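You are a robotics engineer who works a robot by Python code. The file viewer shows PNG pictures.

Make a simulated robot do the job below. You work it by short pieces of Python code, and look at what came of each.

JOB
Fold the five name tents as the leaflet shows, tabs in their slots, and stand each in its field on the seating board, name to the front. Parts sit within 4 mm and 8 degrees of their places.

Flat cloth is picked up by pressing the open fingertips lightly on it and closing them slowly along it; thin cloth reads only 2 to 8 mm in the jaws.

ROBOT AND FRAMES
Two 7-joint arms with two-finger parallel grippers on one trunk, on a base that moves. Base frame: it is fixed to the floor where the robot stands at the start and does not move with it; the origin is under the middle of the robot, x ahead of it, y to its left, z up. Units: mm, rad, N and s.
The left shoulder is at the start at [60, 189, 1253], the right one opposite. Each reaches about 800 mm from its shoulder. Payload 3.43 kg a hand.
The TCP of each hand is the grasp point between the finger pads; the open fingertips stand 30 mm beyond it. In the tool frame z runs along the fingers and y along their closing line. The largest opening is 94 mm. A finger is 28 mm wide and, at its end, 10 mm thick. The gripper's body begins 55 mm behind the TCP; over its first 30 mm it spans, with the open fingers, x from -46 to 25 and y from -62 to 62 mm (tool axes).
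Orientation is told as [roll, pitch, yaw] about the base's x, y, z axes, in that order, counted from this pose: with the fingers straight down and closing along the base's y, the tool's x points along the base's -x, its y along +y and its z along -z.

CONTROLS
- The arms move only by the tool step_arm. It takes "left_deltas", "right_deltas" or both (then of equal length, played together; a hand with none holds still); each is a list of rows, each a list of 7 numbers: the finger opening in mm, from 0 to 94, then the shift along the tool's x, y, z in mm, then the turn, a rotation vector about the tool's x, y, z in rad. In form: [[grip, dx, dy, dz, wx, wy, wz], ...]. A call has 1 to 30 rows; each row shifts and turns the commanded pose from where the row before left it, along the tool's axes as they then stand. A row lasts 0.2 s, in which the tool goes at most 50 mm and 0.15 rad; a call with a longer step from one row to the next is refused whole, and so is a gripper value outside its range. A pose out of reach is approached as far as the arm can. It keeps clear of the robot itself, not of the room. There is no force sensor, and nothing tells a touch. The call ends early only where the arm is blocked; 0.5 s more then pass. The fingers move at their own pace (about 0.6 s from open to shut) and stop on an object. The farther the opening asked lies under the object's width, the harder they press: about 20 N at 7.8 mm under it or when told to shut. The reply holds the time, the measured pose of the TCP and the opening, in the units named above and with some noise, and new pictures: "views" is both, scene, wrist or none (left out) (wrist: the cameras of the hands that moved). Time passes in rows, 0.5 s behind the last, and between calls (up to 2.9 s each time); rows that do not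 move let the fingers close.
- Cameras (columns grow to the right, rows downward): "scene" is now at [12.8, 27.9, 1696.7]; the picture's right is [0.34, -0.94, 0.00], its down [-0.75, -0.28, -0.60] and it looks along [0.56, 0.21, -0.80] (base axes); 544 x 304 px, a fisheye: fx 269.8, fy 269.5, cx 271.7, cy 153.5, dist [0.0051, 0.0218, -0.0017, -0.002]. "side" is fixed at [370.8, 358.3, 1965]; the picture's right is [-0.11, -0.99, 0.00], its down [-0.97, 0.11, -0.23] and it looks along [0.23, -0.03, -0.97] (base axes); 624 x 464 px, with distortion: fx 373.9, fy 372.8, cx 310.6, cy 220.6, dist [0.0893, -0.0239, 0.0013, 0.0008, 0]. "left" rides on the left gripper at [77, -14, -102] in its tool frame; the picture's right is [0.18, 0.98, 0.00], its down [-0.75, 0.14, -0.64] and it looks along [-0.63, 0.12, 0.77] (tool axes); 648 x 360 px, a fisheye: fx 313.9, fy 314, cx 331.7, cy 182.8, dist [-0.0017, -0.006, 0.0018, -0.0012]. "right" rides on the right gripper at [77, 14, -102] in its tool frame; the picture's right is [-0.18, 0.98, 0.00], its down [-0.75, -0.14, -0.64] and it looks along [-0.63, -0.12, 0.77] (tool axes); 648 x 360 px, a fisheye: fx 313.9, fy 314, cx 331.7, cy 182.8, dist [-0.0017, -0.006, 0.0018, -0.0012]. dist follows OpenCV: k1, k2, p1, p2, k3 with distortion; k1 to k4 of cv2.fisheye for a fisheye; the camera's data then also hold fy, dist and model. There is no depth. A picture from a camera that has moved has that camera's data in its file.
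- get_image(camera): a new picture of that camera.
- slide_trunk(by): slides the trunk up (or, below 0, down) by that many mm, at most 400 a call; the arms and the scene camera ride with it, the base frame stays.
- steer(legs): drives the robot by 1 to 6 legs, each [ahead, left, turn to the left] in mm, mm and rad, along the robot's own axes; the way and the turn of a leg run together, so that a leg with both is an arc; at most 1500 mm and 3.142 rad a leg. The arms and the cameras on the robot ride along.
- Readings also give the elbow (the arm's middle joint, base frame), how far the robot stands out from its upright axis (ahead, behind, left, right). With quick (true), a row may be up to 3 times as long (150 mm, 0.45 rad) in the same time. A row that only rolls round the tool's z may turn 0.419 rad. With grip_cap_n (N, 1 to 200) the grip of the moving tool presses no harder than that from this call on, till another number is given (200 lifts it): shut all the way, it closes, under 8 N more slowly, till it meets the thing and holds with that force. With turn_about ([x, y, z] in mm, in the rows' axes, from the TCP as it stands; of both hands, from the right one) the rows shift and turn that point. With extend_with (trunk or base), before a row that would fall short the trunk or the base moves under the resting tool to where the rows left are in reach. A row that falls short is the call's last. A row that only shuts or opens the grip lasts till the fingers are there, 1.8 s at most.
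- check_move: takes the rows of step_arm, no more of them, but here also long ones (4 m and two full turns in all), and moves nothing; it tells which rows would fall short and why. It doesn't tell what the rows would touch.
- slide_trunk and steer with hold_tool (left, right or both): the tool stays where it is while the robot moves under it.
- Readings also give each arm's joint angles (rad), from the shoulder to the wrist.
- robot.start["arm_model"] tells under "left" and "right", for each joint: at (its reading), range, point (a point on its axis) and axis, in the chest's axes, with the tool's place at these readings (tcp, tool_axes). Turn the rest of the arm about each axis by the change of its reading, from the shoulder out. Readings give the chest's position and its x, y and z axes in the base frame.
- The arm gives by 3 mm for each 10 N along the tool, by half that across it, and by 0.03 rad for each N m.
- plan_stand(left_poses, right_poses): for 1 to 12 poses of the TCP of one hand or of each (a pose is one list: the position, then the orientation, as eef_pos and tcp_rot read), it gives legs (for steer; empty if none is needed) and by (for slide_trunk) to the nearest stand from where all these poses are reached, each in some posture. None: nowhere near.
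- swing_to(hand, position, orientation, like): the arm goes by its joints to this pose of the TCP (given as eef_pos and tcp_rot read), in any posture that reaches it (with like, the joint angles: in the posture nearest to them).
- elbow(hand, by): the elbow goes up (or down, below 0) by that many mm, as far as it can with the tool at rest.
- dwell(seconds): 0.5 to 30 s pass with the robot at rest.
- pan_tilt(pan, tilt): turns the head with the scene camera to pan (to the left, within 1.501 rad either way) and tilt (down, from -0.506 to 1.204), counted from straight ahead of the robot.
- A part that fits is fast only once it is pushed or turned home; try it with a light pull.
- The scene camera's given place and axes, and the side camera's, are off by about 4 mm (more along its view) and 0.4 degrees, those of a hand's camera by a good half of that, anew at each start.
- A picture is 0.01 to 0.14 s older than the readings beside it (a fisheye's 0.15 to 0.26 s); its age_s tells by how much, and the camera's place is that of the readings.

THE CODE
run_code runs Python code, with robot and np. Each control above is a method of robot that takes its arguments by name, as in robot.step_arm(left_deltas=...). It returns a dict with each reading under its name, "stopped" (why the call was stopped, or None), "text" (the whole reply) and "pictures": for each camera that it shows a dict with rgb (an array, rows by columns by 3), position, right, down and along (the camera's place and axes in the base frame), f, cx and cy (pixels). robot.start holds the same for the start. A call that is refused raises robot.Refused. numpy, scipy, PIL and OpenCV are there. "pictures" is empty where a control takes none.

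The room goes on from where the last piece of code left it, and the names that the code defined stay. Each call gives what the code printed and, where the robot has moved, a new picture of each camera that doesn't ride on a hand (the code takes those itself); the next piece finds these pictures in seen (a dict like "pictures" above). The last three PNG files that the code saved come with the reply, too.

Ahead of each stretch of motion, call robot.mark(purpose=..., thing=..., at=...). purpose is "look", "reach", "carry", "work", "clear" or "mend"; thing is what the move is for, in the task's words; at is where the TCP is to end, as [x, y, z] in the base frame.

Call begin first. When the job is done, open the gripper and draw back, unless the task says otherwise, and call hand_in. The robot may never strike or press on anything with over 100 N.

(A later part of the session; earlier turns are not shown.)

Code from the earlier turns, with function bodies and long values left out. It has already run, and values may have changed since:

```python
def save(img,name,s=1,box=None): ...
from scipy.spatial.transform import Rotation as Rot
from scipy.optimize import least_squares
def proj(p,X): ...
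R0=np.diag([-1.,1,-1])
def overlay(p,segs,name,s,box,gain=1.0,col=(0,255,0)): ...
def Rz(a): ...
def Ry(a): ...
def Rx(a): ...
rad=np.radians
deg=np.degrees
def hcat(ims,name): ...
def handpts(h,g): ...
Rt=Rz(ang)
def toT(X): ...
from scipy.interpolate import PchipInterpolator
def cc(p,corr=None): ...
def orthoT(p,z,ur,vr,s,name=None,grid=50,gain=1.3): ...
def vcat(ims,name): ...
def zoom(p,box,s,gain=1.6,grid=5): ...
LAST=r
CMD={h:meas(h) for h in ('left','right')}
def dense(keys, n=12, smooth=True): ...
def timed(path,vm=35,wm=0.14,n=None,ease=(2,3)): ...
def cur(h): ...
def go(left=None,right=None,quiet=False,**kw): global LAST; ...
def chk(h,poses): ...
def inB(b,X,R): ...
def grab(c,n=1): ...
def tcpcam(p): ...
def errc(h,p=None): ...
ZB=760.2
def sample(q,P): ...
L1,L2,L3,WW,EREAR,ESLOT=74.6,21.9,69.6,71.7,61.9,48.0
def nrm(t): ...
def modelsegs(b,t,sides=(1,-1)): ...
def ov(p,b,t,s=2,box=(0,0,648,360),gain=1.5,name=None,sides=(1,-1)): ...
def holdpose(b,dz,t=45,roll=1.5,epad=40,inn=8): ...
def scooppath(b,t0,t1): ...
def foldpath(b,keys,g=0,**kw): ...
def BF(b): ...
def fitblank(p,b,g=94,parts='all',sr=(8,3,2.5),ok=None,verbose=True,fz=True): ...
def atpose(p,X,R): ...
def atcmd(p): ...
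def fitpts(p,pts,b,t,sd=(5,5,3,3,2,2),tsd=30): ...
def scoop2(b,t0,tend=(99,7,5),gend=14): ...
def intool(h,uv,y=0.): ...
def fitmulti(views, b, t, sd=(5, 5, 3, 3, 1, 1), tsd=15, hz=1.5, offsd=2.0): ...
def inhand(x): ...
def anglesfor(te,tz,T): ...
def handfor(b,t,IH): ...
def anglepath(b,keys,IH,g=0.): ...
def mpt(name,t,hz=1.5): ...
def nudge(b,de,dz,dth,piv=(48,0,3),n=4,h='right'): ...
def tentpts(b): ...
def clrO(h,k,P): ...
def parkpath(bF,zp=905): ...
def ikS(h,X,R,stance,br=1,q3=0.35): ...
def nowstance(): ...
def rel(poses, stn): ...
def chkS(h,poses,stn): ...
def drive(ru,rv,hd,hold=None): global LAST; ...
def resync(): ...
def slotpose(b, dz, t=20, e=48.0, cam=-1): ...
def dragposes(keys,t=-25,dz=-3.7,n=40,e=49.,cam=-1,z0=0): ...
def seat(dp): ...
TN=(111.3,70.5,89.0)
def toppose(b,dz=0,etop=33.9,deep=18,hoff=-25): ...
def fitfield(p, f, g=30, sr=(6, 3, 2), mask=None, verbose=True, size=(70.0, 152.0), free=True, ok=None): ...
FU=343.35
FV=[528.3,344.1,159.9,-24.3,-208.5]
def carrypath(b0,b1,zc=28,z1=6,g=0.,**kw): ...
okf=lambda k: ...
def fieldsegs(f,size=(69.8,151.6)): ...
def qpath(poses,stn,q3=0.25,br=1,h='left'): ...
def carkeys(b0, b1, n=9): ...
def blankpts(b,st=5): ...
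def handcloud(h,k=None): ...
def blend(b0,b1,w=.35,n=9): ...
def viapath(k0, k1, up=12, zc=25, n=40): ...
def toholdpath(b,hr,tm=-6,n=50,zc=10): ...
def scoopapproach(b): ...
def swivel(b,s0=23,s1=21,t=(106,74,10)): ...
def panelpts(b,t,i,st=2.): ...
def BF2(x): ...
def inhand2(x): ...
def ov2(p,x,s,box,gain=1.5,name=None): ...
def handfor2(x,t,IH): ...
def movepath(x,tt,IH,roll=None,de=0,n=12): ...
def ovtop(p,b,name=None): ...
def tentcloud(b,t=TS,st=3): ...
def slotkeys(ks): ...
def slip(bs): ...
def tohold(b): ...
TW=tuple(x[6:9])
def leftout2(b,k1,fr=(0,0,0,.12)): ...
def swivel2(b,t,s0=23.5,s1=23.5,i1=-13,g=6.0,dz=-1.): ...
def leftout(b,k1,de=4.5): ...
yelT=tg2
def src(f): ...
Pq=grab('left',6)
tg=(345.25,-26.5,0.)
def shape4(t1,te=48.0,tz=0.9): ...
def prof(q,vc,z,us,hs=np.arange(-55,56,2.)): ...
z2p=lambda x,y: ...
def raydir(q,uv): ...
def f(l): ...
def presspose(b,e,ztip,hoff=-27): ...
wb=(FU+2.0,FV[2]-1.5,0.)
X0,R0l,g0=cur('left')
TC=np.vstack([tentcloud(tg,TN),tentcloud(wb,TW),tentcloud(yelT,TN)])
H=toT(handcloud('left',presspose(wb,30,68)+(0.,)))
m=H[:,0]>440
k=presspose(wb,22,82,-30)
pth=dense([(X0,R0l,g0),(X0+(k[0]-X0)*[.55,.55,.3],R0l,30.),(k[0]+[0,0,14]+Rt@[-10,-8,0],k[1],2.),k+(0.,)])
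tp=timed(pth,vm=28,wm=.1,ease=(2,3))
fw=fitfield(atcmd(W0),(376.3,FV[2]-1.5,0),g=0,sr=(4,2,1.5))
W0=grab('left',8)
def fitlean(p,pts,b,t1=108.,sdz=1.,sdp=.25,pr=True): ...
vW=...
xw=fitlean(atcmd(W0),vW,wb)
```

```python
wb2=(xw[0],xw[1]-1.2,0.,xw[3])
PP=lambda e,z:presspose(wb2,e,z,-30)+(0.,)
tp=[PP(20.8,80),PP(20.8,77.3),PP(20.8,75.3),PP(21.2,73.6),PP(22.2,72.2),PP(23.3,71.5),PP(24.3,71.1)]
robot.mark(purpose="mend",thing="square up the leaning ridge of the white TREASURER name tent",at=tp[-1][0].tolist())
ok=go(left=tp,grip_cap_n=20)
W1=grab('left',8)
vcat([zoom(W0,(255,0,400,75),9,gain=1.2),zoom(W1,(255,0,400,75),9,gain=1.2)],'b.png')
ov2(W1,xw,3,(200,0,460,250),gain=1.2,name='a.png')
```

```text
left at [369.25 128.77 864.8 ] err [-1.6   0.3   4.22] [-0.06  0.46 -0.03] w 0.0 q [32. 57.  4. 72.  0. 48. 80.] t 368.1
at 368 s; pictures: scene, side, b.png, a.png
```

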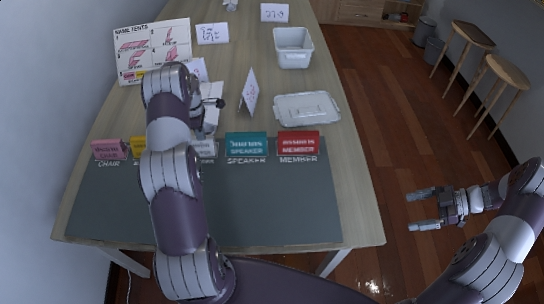

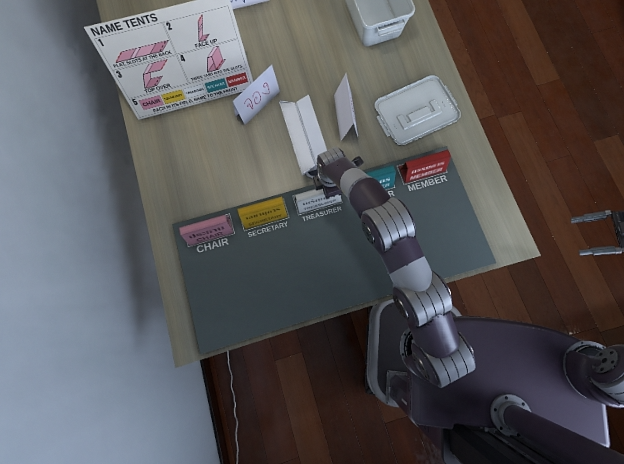

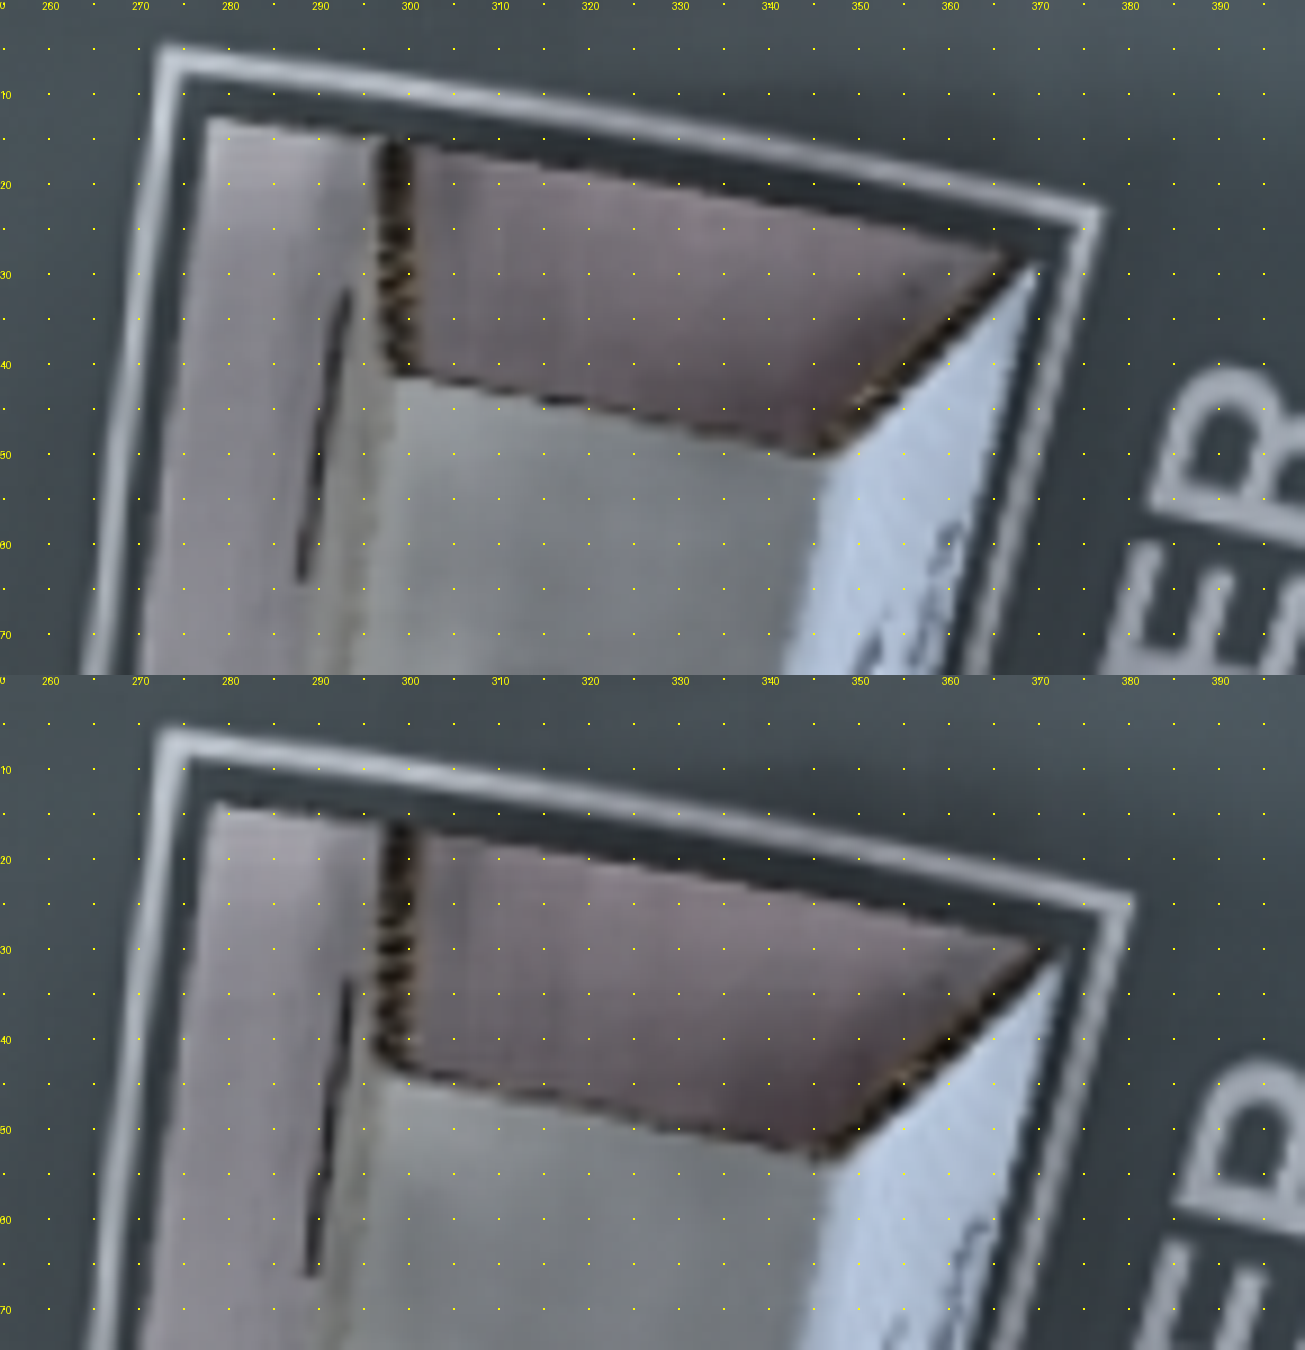

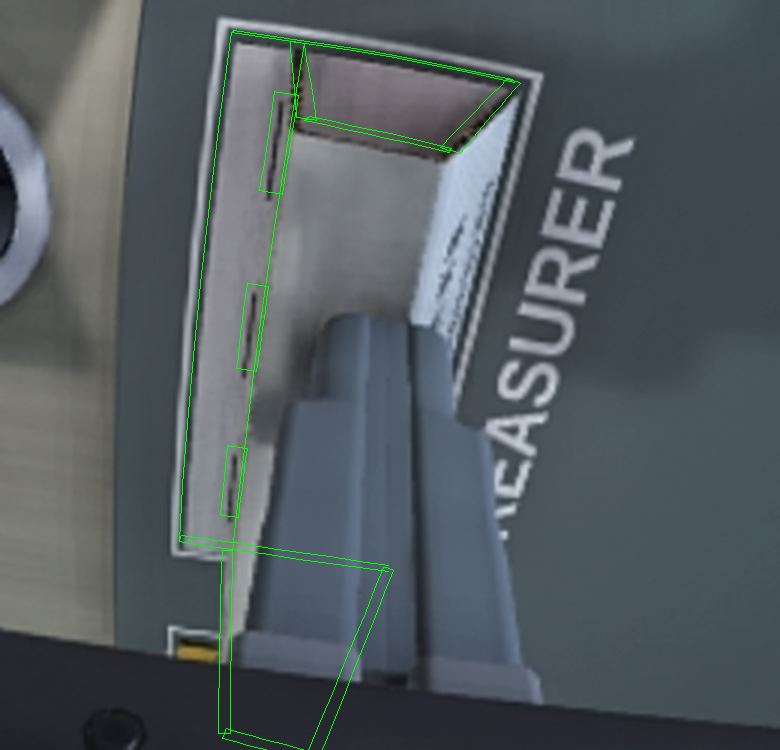

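```python
vW1={('rear',-1):(278,13.5),('h3o',-1):(296,43.2),('h2o',-1):(347.5,54),('h1o',-1):(373.2,30),('sho',-1):(297,16),('sh',-1):(301.3,16.7)}
a=fitlean(W1,vW1,wb); a=fitlean(W0,{('rear',-1):(277.5,12.3),('h3o',-1):(297.5,40.7),('h2o',-1):(347.3,50.8),('h1o',-1):(370.3,28.2),('sho',-1):(296.2,14.8),('sh',-1):(300.5,15.4)},wb)
print(toT(W0['position']),toT(W1['position']))
```

```text
b [346.12 161.78  -0.42  -1.43] rp [0.05 0.08] t [106.   81.8  77.5] tab e 48.0 res [-0.3 -0.2 -1.  -0.3  1.   0.3  0.4 -0.1 -0.2  0.3  0.1  0.2]
b [346.55 159.44  -0.22  -1.19] rp [0.01 0.05] t [104.8  84.4  74.9] tab e 47.9 res [-0.3 -0.1 -0.8 -0.6  0.8  0.4  0.4 -0.1 -0.2  0.3  0.   0.3]
[382.28  51.47 972.9 ] [383.33  53.31 966.7 ]
at 368 s; pictures: none, as the robot has not moved
```

```python
tp=[PP(25.3,70.8),PP(26.3,70.5),PP(27.3,70.2)]
ok=go(left=tp)
W2=grab('left',8)
vcat([zoom(W1,(255,0,400,75),9,gain=1.2),zoom(W2,(255,0,400,75),9,gain=1.2)],'b.png')
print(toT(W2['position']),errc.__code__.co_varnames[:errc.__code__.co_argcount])
for p in (W0,W1,W2):
    X,R=tcpcam(p); print(toT(X+R[:,2]*30),deg(Rot.from_matrix(Rt.T@R@CMD['left'][1].T@Rt).as_rotvec()))
```

```text
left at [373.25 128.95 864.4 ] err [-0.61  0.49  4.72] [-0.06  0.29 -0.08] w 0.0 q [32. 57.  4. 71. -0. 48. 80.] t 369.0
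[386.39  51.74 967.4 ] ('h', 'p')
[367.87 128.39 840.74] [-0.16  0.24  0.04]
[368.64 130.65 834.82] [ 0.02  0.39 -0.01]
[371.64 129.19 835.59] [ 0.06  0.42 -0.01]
at 369 s; pictures: scene, side, b.png
```

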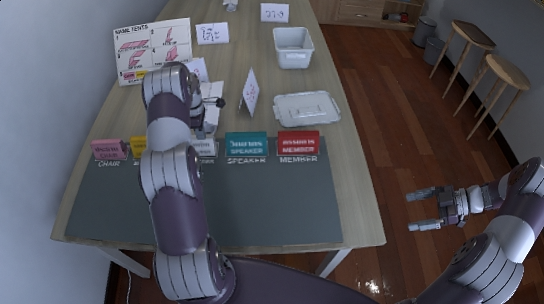

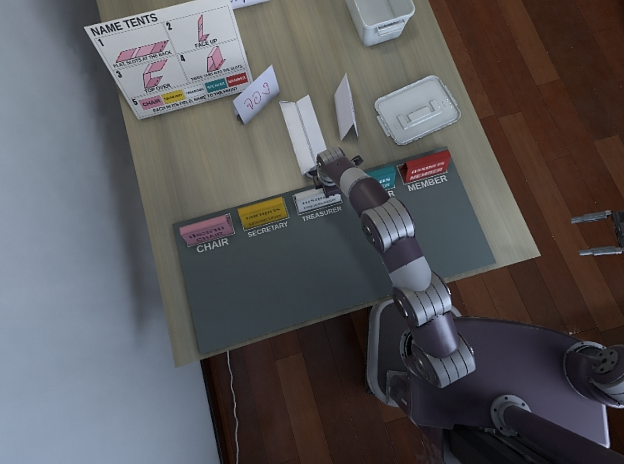

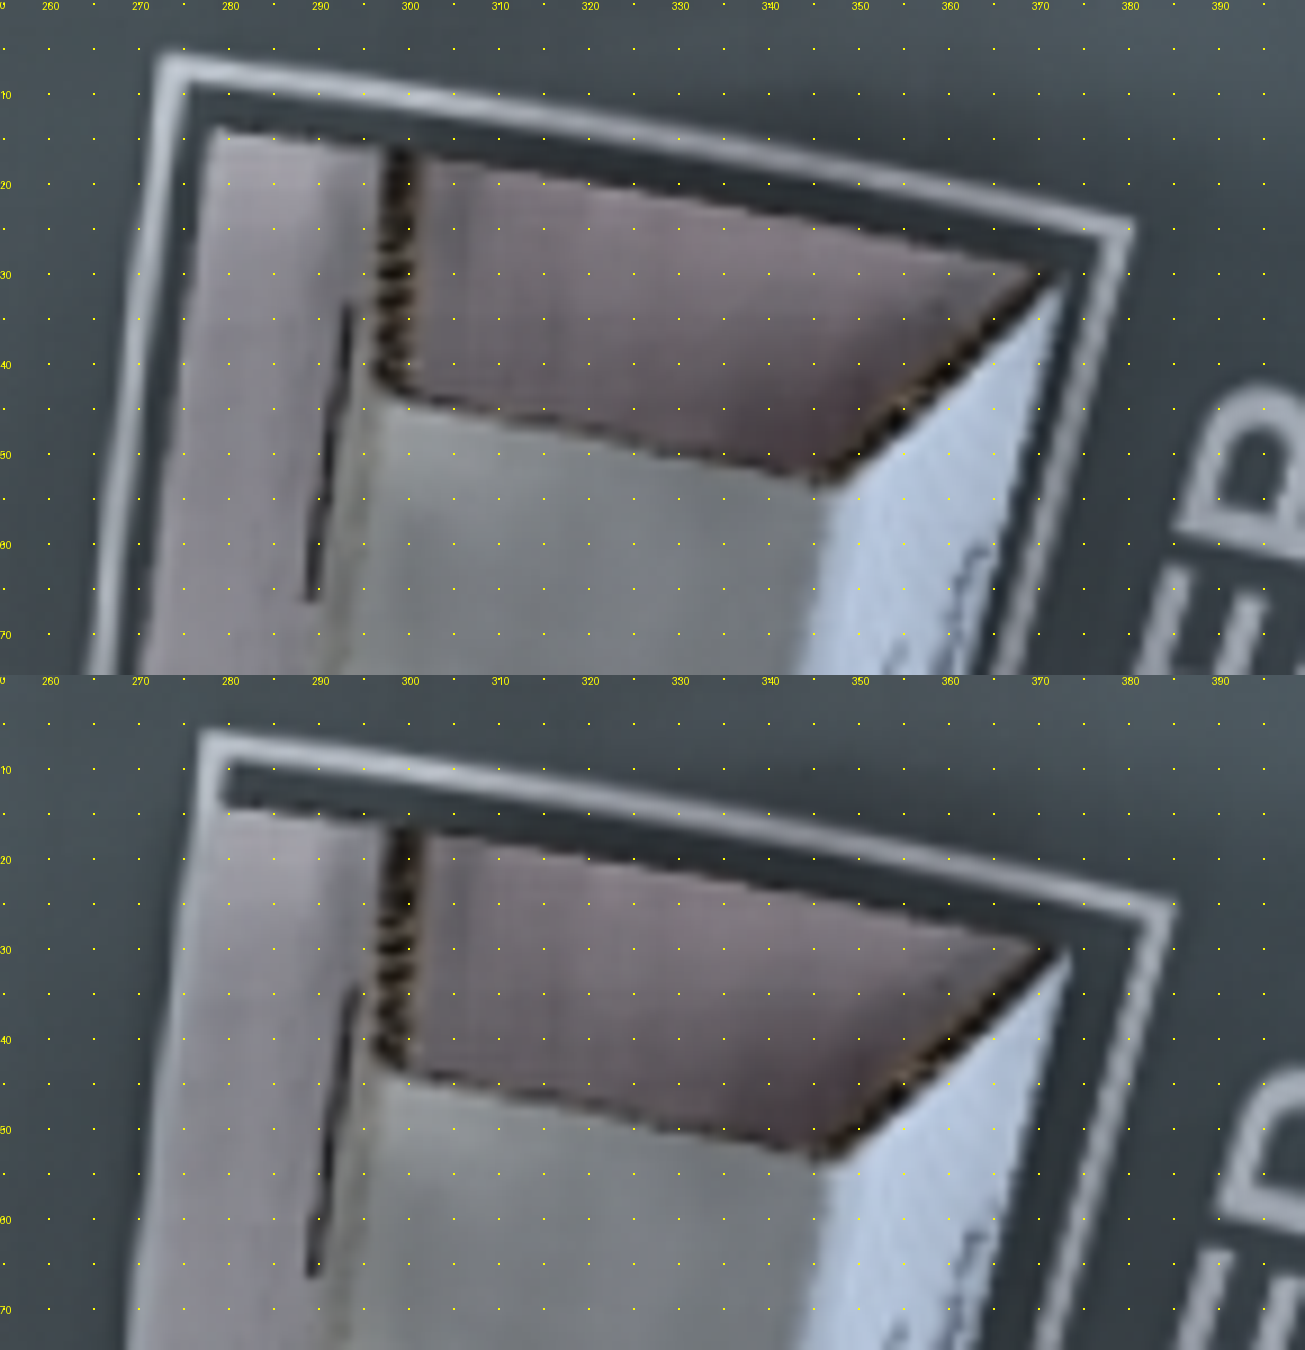

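```python
wb3=(xw[0]+3.0,xw[1]-1.2,0.,xw[3])
kk=presspose(wb3,27.9,82,-30)
tp=[PP(25.8,73),PP(24.5,76.5),PP(25,80),(kk[0]+Rt@[-2,0,0],kk[1],30.),kk+(52.,)]
robot.mark(purpose="mend",thing="white TREASURER name tent, back to the middle of its field",at=presspose(wb3,27.9,55,-30)[0].tolist())
ok=go(left=tp)
W3=grab('left',8)
zoom(W3,(255,0,400,75),10,gain=1.2).save('b.png')
ov(atcmd(W3),wb3,tuple(xw[6:]),s=3,box=(200,0,460,250),gain=1.2,name='a.png')
```

```text
left at [376.32 128.49 871.9 ] err [-1.14  0.03  0.42] [-0.06  0.   -0.14] w 51.8 q [32. 57.  4. 71.  0. 49. 80.] t 370.9
at 371 s; pictures: scene, side, b.png, a.png
```

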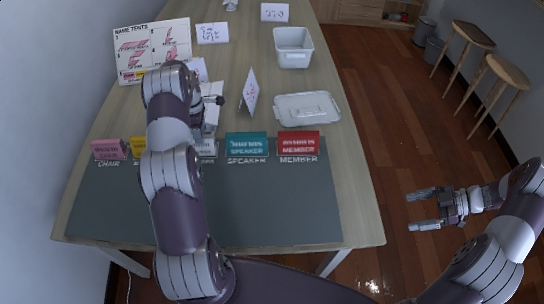

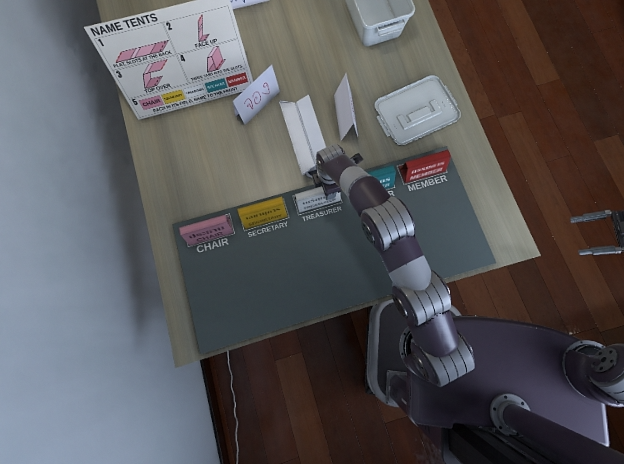

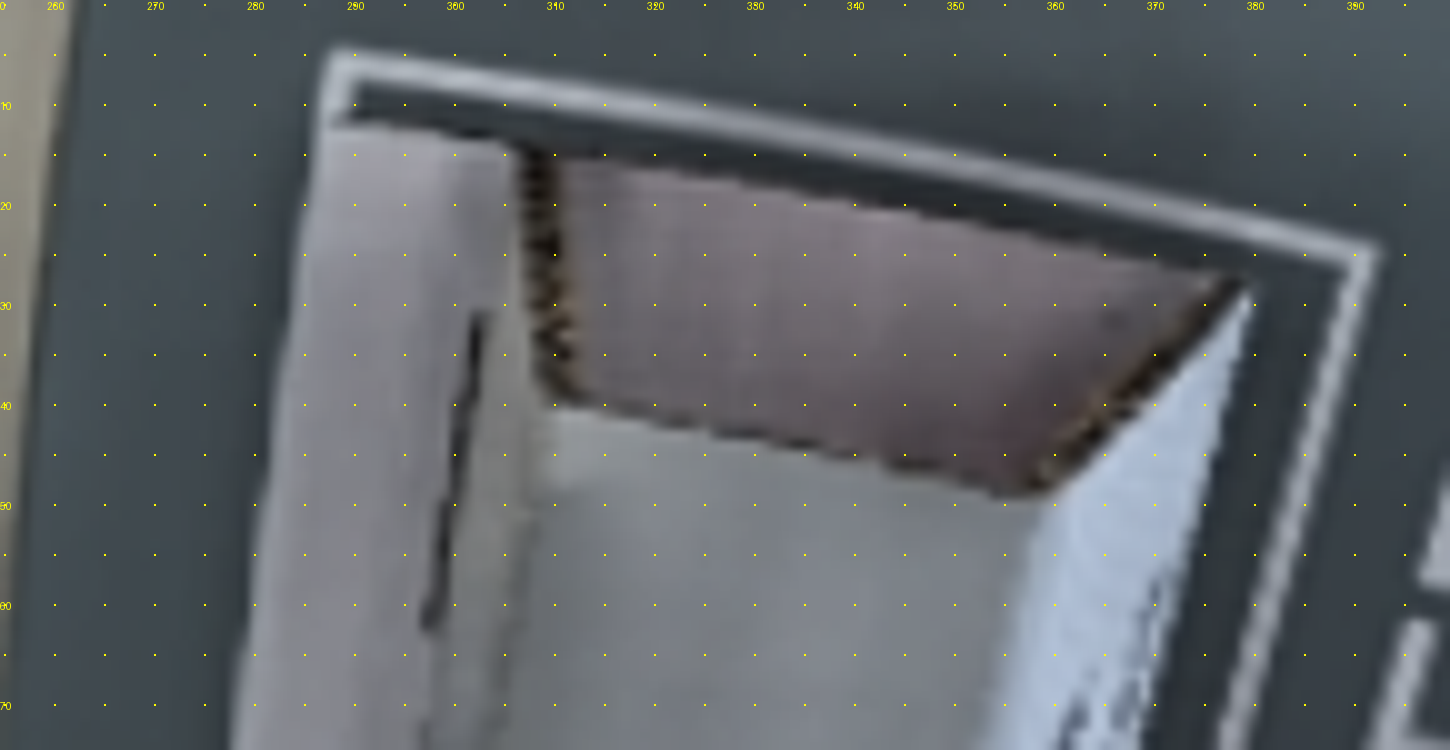

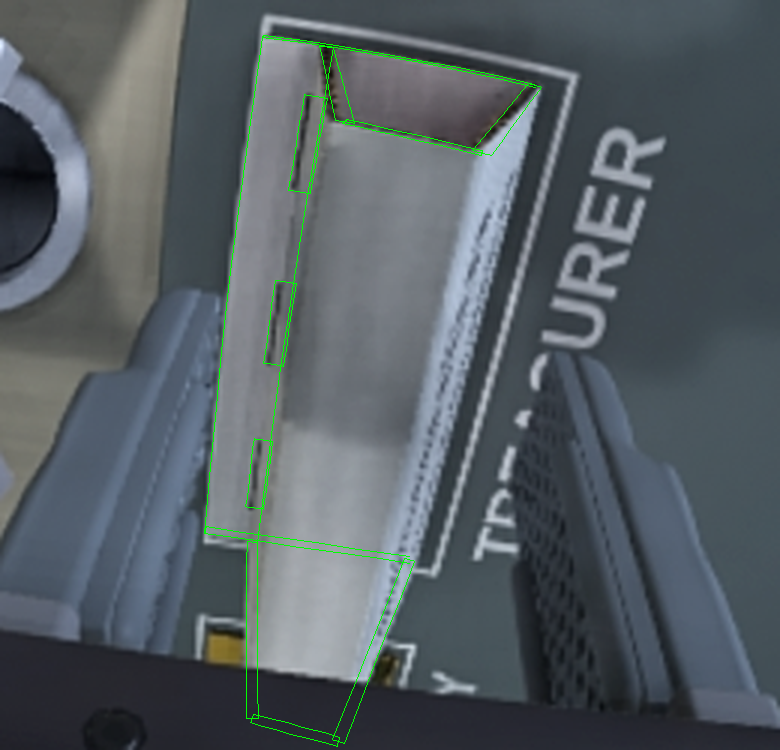

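```python
vW3={('rear',-1):(287.4,11.4),('h3o',-1):(308.3,39.8),('h2o',-1):(359.3,49.9),('h1o',-1):(380.2,28),('sho',-1):(306,14),('sh',-1):(310.3,14.8)}
xw3=fitlean(atcmd(W3),vW3,wb3); a=fitlean(W3,vW3,wb3)
def fitcorners(p,pts,f0):
    q=cc(p)
    def f(x):
        O,Rb=BF(x); P=np.array([[a*34.9,b*75.8,0] for a,b in pts])@Rb.T+O
        return np.r_[(proj(q,P)-np.array(list(pts.values()))).ravel(),x[3]/1.5]
    s=least_squares(f,list(f0)+[0]); print('field',s.x.round(2),s.fun.round(1)); return s.x
hcat([zoom(W3,(255,160,305,200),12,gain=1.3),zoom(W3,(320,165,370,205),12,gain=1.3)],'a.png')
```

```text
b [349.63 158.01   0.01  -0.68] rp [-0.02 -0.  ] t [105.7  82.4  76.8] tab e 48.0 res [-0.2  0.  -0.3 -0.7  0.3  0.5  0.3 -0.2 -0.1  0.3  0.1  0.2]
b [349.47 158.25  -0.02  -1.2 ] rp [0.04 0.02] t [105.7  82.3  77. ] tab e 47.9 res [-0.5 -0.  -0.5 -0.7  0.5  0.5  0.6 -0.1 -0.2  0.3  0.1  0.1]
at 371 s; pictures: a.png
```

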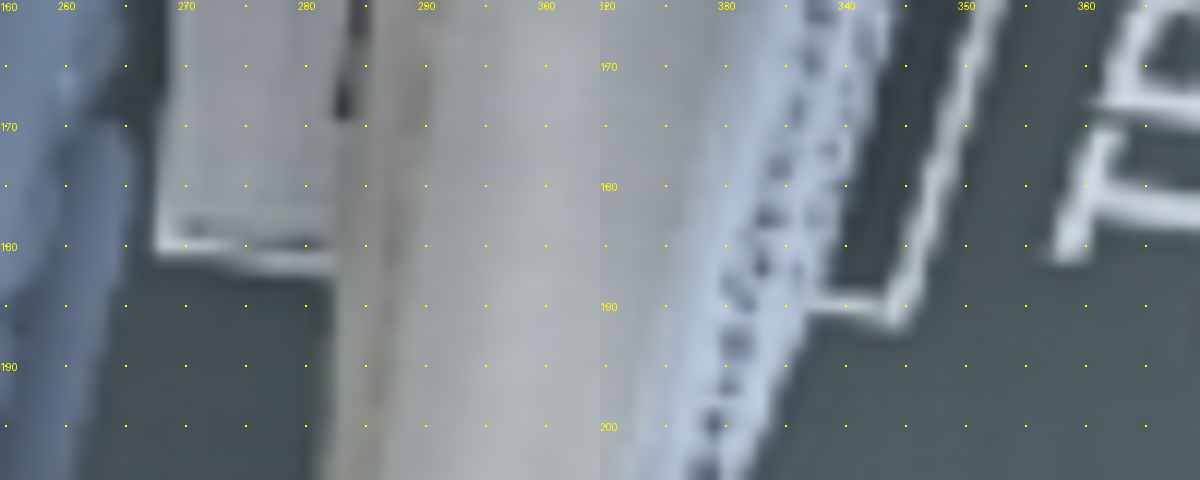

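```python
fc=fitcorners(atcmd(W3),{(1,-1):(288.5,6.2),(-1,-1):(391,25),(1,1):(268.1,179.7),(-1,1):(344,190.3)},(376.4,159,0))
vW3b=dict(vW3); vW3b[('rear',1)]=(268.6,178.3); 
xw3=fitlean(atcmd(W3),vW3,wb3)
t=xw3[6:]; ez=lambda z:((z-1.5)*np.tan(rad(t[0]-90))-1.5/np.cos(rad(t[0]-90)), 48+1.5-(z-1)*np.tan(rad(270-t.sum())))
print(ez(55),np.mean(ez(55)))
wtg=(fc[0]-EREAR/2,fc[1],fc[2]); print('now',xw3[:4],'target',wtg)
```

```text
field [376.38 158.45   0.06   0.29] [ 0.1 -0.3 -0.4  0.3  0.2 -0.2  0.1  0.2  0.2]
b [349.63 158.01   0.01  -0.68] rp [-0.02 -0.  ] t [105.7  82.4  76.8] tab e 48.0 res [-0.2  0.  -0.3 -0.7  0.3  0.5  0.3 -0.2 -0.1  0.3  0.1  0.2]
(np.float64(13.480876927178842), np.float64(44.70741890114848)) 29.09414791416366
now [349.63 158.01   0.01  -0.68] target (np.float64(345.4253119463518), np.float64(158.44625137816928), np.float64(0.05975519727705345))
at 371 s; pictures: none, as the robot has not moved
```

```python
wn=(xw3[0],xw3[1],0.,0.)
G=lambda b,z,g:presspose(b,29.1,55+z,-30)+(g,)
ok=go(left=[G(wn,22,50.),G(wn,12,47.),G(wn,4,44.),G(wn,0,42.),G(wn,0,0.)],grip_cap_n=5)
print(LAST['left_width'])
W4=grab('left',6)
wt=(wn[0]-4.2,wn[1]+0.2,0.,0.); wm_=(wn[0]-2.1,wn[1]+0.1,0.,0.)
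if ok and 27<LAST['left_width']<35:
    robot.mark(purpose="mend",thing="white TREASURER name tent, back to the middle of its field",at=G(wt,0,0.)[0].tolist())
    ok=go(left=[G(wn,2.5,0.),G(wm_,3.5,0.),G(wt,2.5,0.),G(wt,0.5,0.),G(wt,-0.6,0.)])
W5=grab('left',8)
vcat([zoom(W4,(270,0,420,80),8,gain=1.2),zoom(W5,(270,0,420,80),8,gain=1.2)],'b.png')
```

```text
left at [377.45 126.87 843.9 ] err [-1.29 -1.14 -1.3 ] [ 0.06 -0.   -0.14] w 31.0 q [32. 60.  5. 69.  0. 47. 80.] t 373.2
31.0
left at [374.31 128.05 844.  ] err [-0.23 -0.16 -0.6 ] [ 0.06  0.06 -0.14] w 30.9 q [32. 59.  5. 70.  0. 46. 80.] t 374.5
at 375 s; pictures: scene, side, b.png
```

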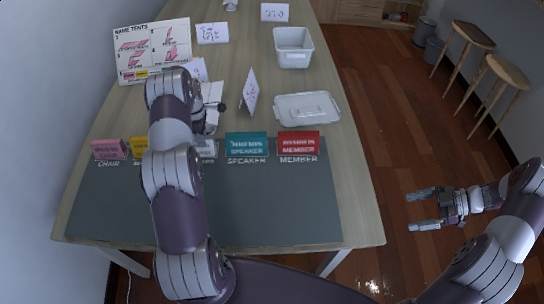

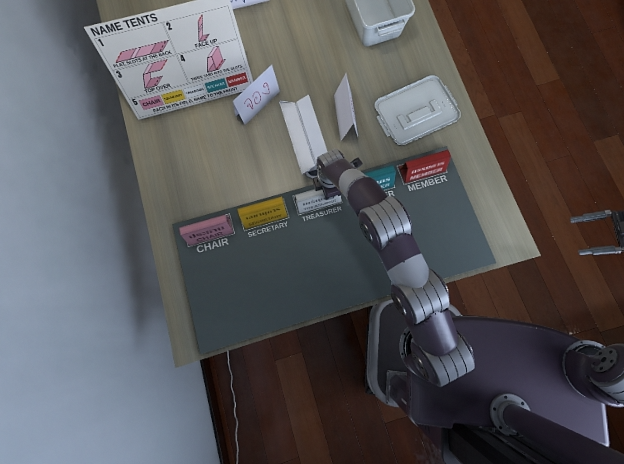

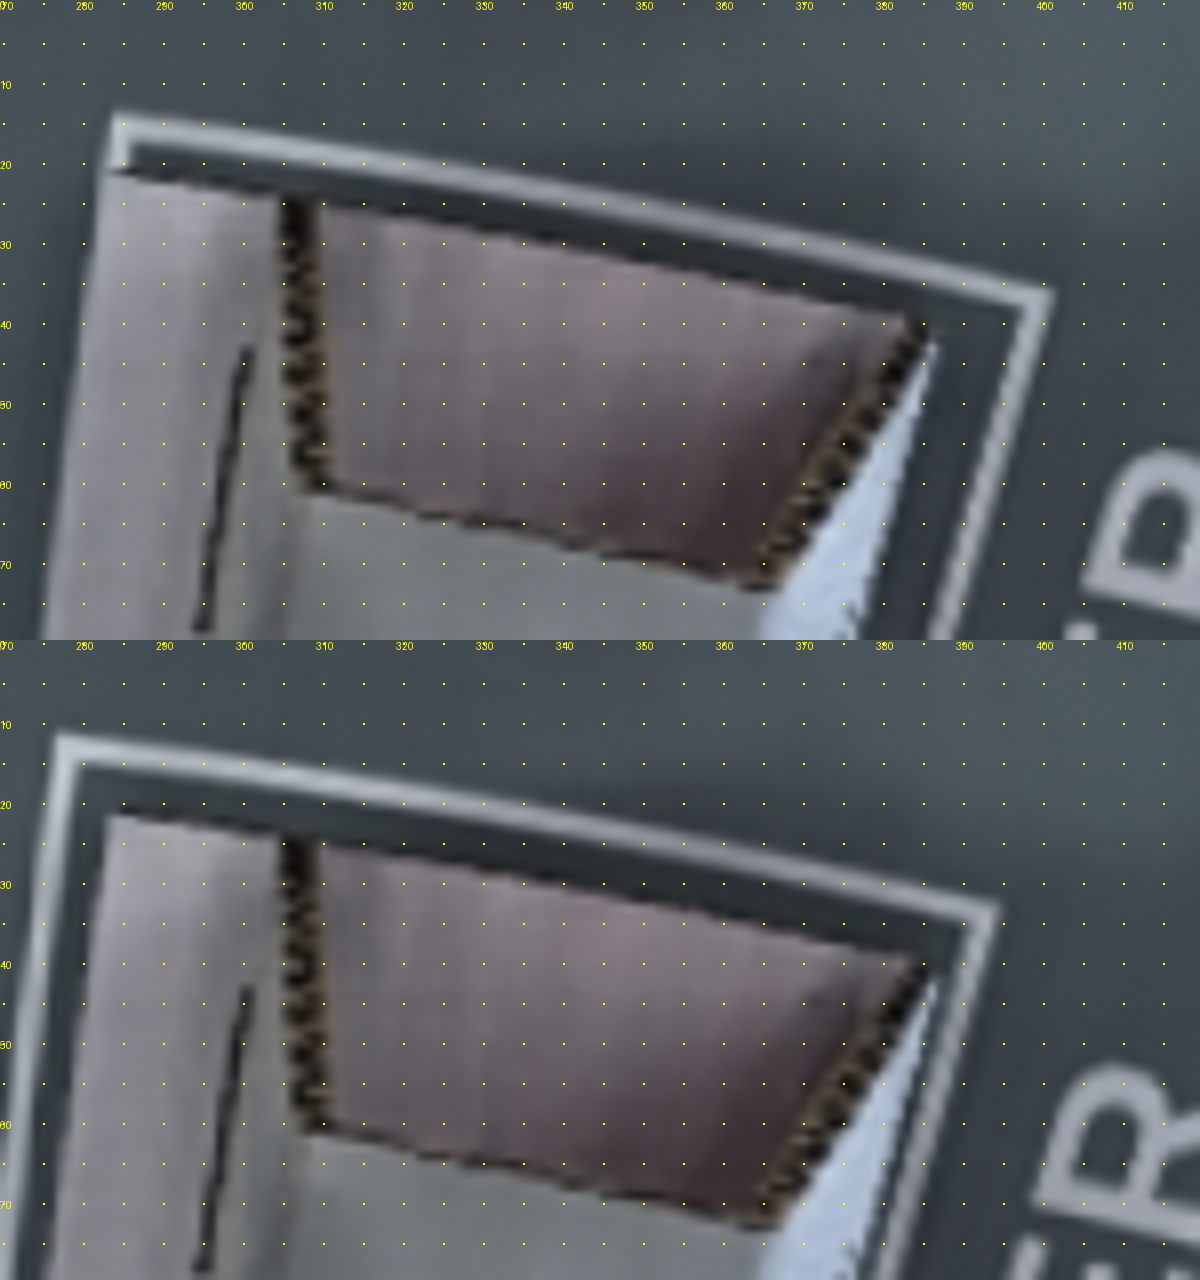

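```python
up=[G(wt,-0.6,46.)]+[G(wt,z,g) for z,g in ((3,50.),(12,54.),(22,56.),(28,56.))]
robot.mark(purpose="clear",thing="white TREASURER name tent",at=up[-1][0].tolist())
ok=go(left=up)
W6=grab('left',8)
zoom(W6,(240,0,410,210),5,gain=1.2,grid=0).save('a.png')
zoom(W6,(265,0,410,75),10,gain=1.2).save('b.png')
```

```text
left at [374.75 128.78 872.7 ] err [ 0.21  0.57 -0.5 ] [ 0.06  0.06 -0.14] w 56.1 q [32. 56.  4. 71. -0. 49. 80.] t 376.4
at 376 s; pictures: scene, side, a.png, b.png
```

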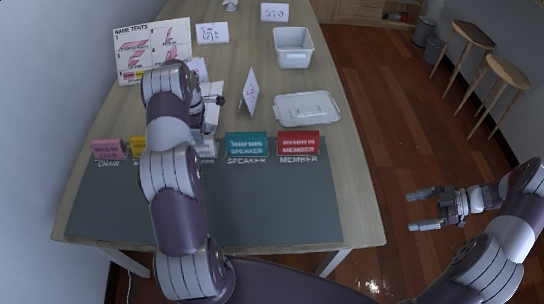

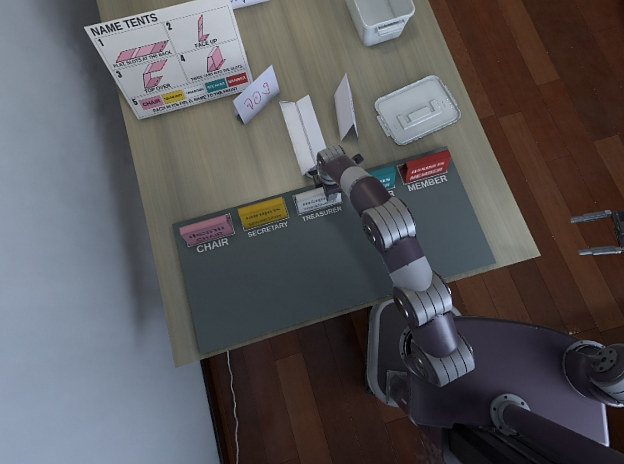

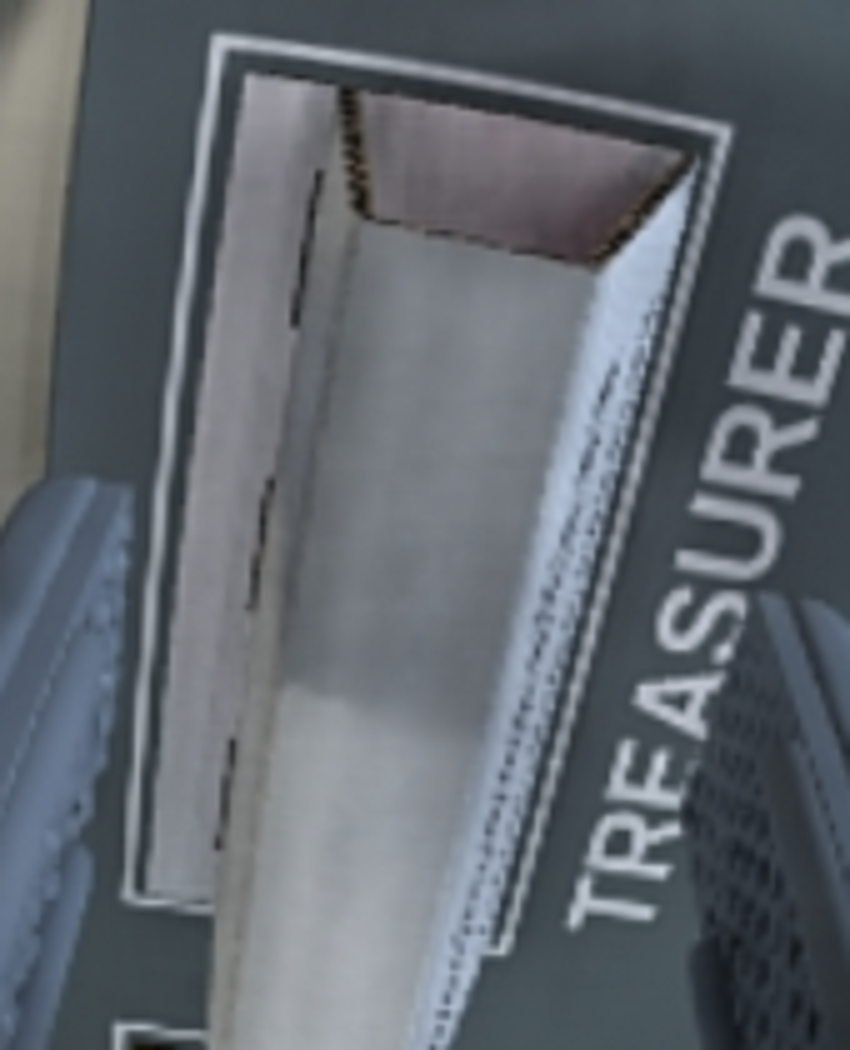

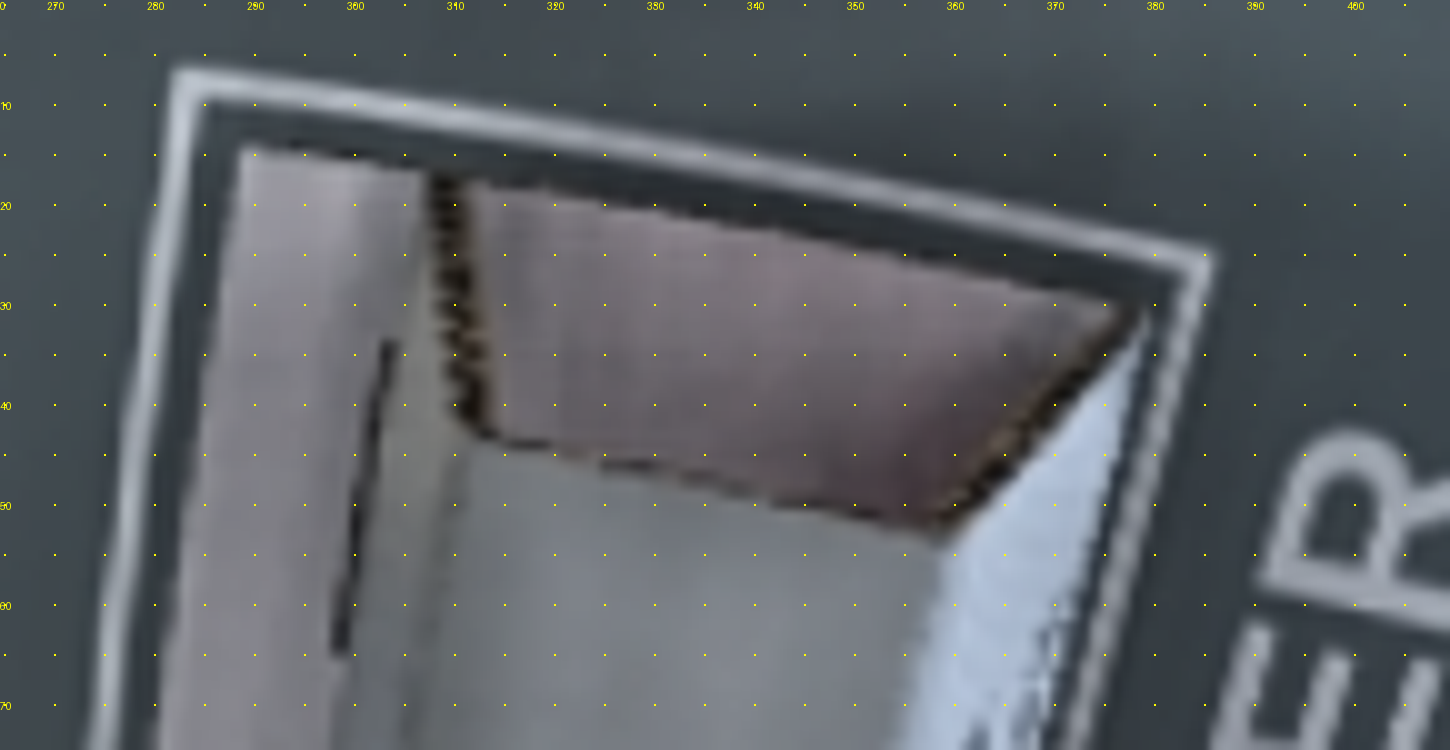

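```python
x6=fitlean(atcmd(W6),{('rear',-1):(288.5,14),('h3o',-1):(310.3,43),('h2o',-1):(360.3,53.3),('h1o',-1):(379.7,30.7),('sho',-1):(307,16.7),('sh',-1):(311.5,17.5)},wt)
fc=fitcorners(atcmd(W6),{(1,-1):(283.2,7.7),(-1,-1):(384.6,25.8),(1,1):(265.5,179.7),(-1,1):(340.3,189.5)},(376.4,159,0))
print('base centre minus field centre',x6[0]+EREAR/2-fc[0],x6[1]-fc[1],x6[2]-fc[2])
X0,R0l,g0=cur('left')
pth=dense([(X0,R0l,g0),(X0+Rt@[-8,0,28],R0l,62.),(X0+Rt@[-90,-6,70],R0l,75.),(X0+Rt@[-215,-25,90],R0l,85.)])
tp=timed(pth,vm=28,wm=.1,ease=(2,3)); chk('left',tp)
robot.mark(purpose="clear",thing="the five name tents on the seating board",at=tp[-1][0].tolist())
ok=go(left=tp,grip_cap_n=200)
S2=grab('side',12)
orthoT(S2,ZB,(270,480),(-330,650),1.9,'a.png',grid=0)
d=np.abs(S2['rgb'].astype(int)*(robot.start['pictures']['side']['rgb'][:140].mean()/S2['rgb'][:140].mean())-robot.start['pictures']['side']['rgb']).max(2)
save(np.clip(d*4,0,255).astype(np.uint8),'b.png',1.6)
print(LAST['left_width'],LAST['right_width'])
```

```text
b [346.25 160.01  -0.17  -0.92] rp [0.07 0.01] t [105.3  83.1  76.3] tab e 47.7 res [-0.4 -0.1 -0.4 -0.6  0.3  0.5  0.5 -0.3 -0.   0.3 -0.1  0.1]
field [376.72 160.11   0.34  -0.07] [ 0.1  0.  -0.2 -0.  -0.1 -0.4  0.2  0.5 -0. ]
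base centre minus field centre 0.4843003853460459 -0.10271876715620465 -0.503039811127711
left every row is in reach
left at [159.31 103.58 962.7 ] err [-0.22  0.37 -0.5 ] [ 0.17 -0.11 -0.08] w 85.2 q [ 34.   9.  16. 123.  -0.  32.  78.] t 379.5
85.2 80.2
at 380 s; pictures: scene, side, a.png, b.png
```

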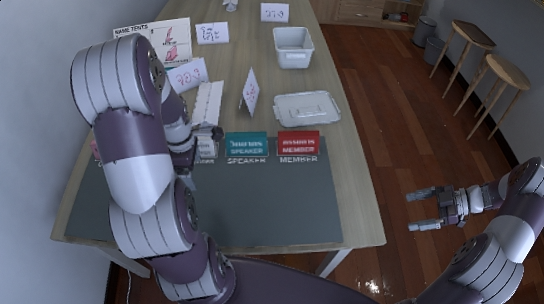

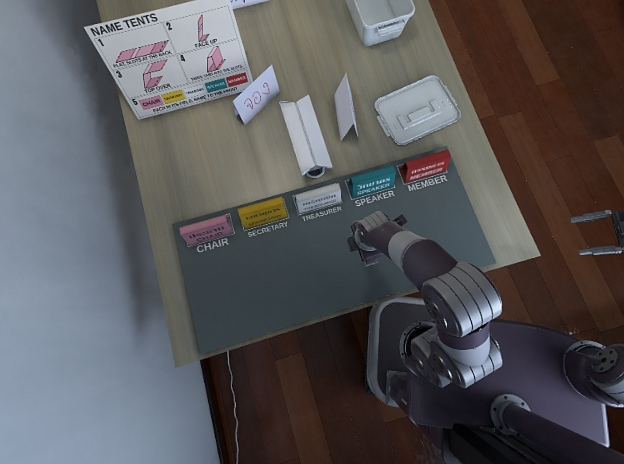

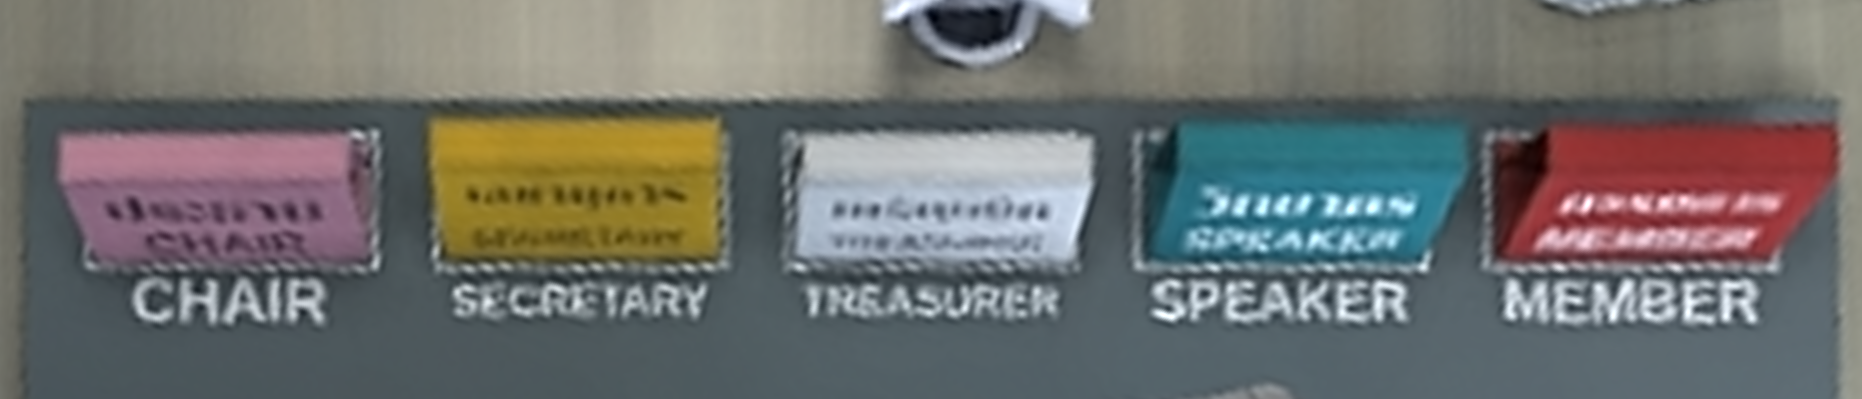

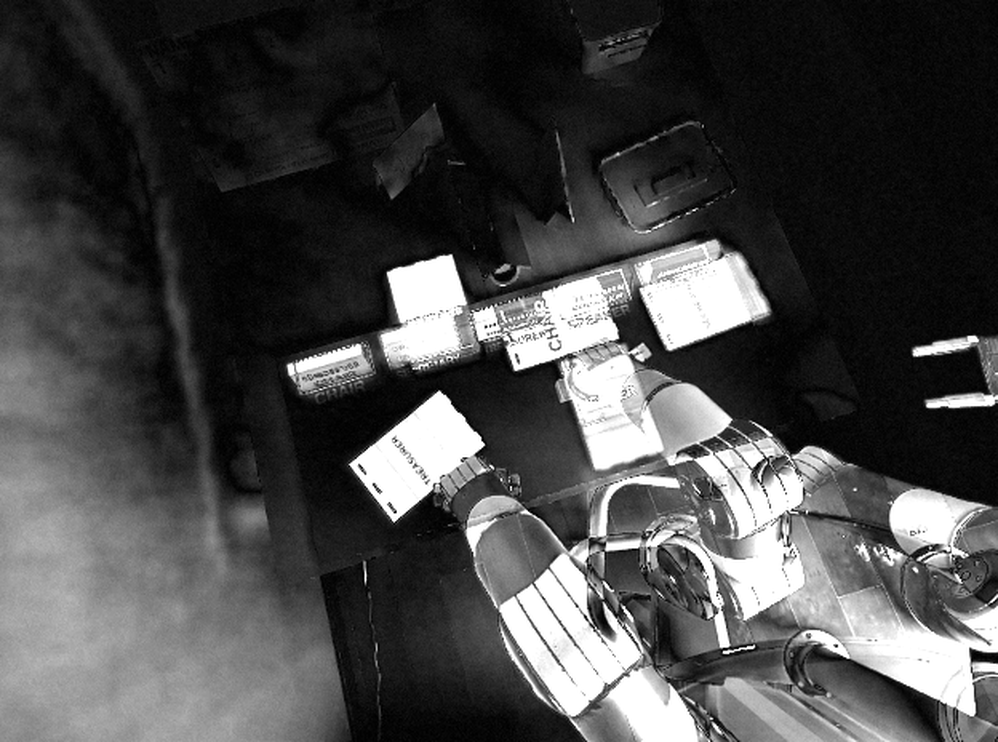

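Request:
hand_in()

```text
Handed in.
```

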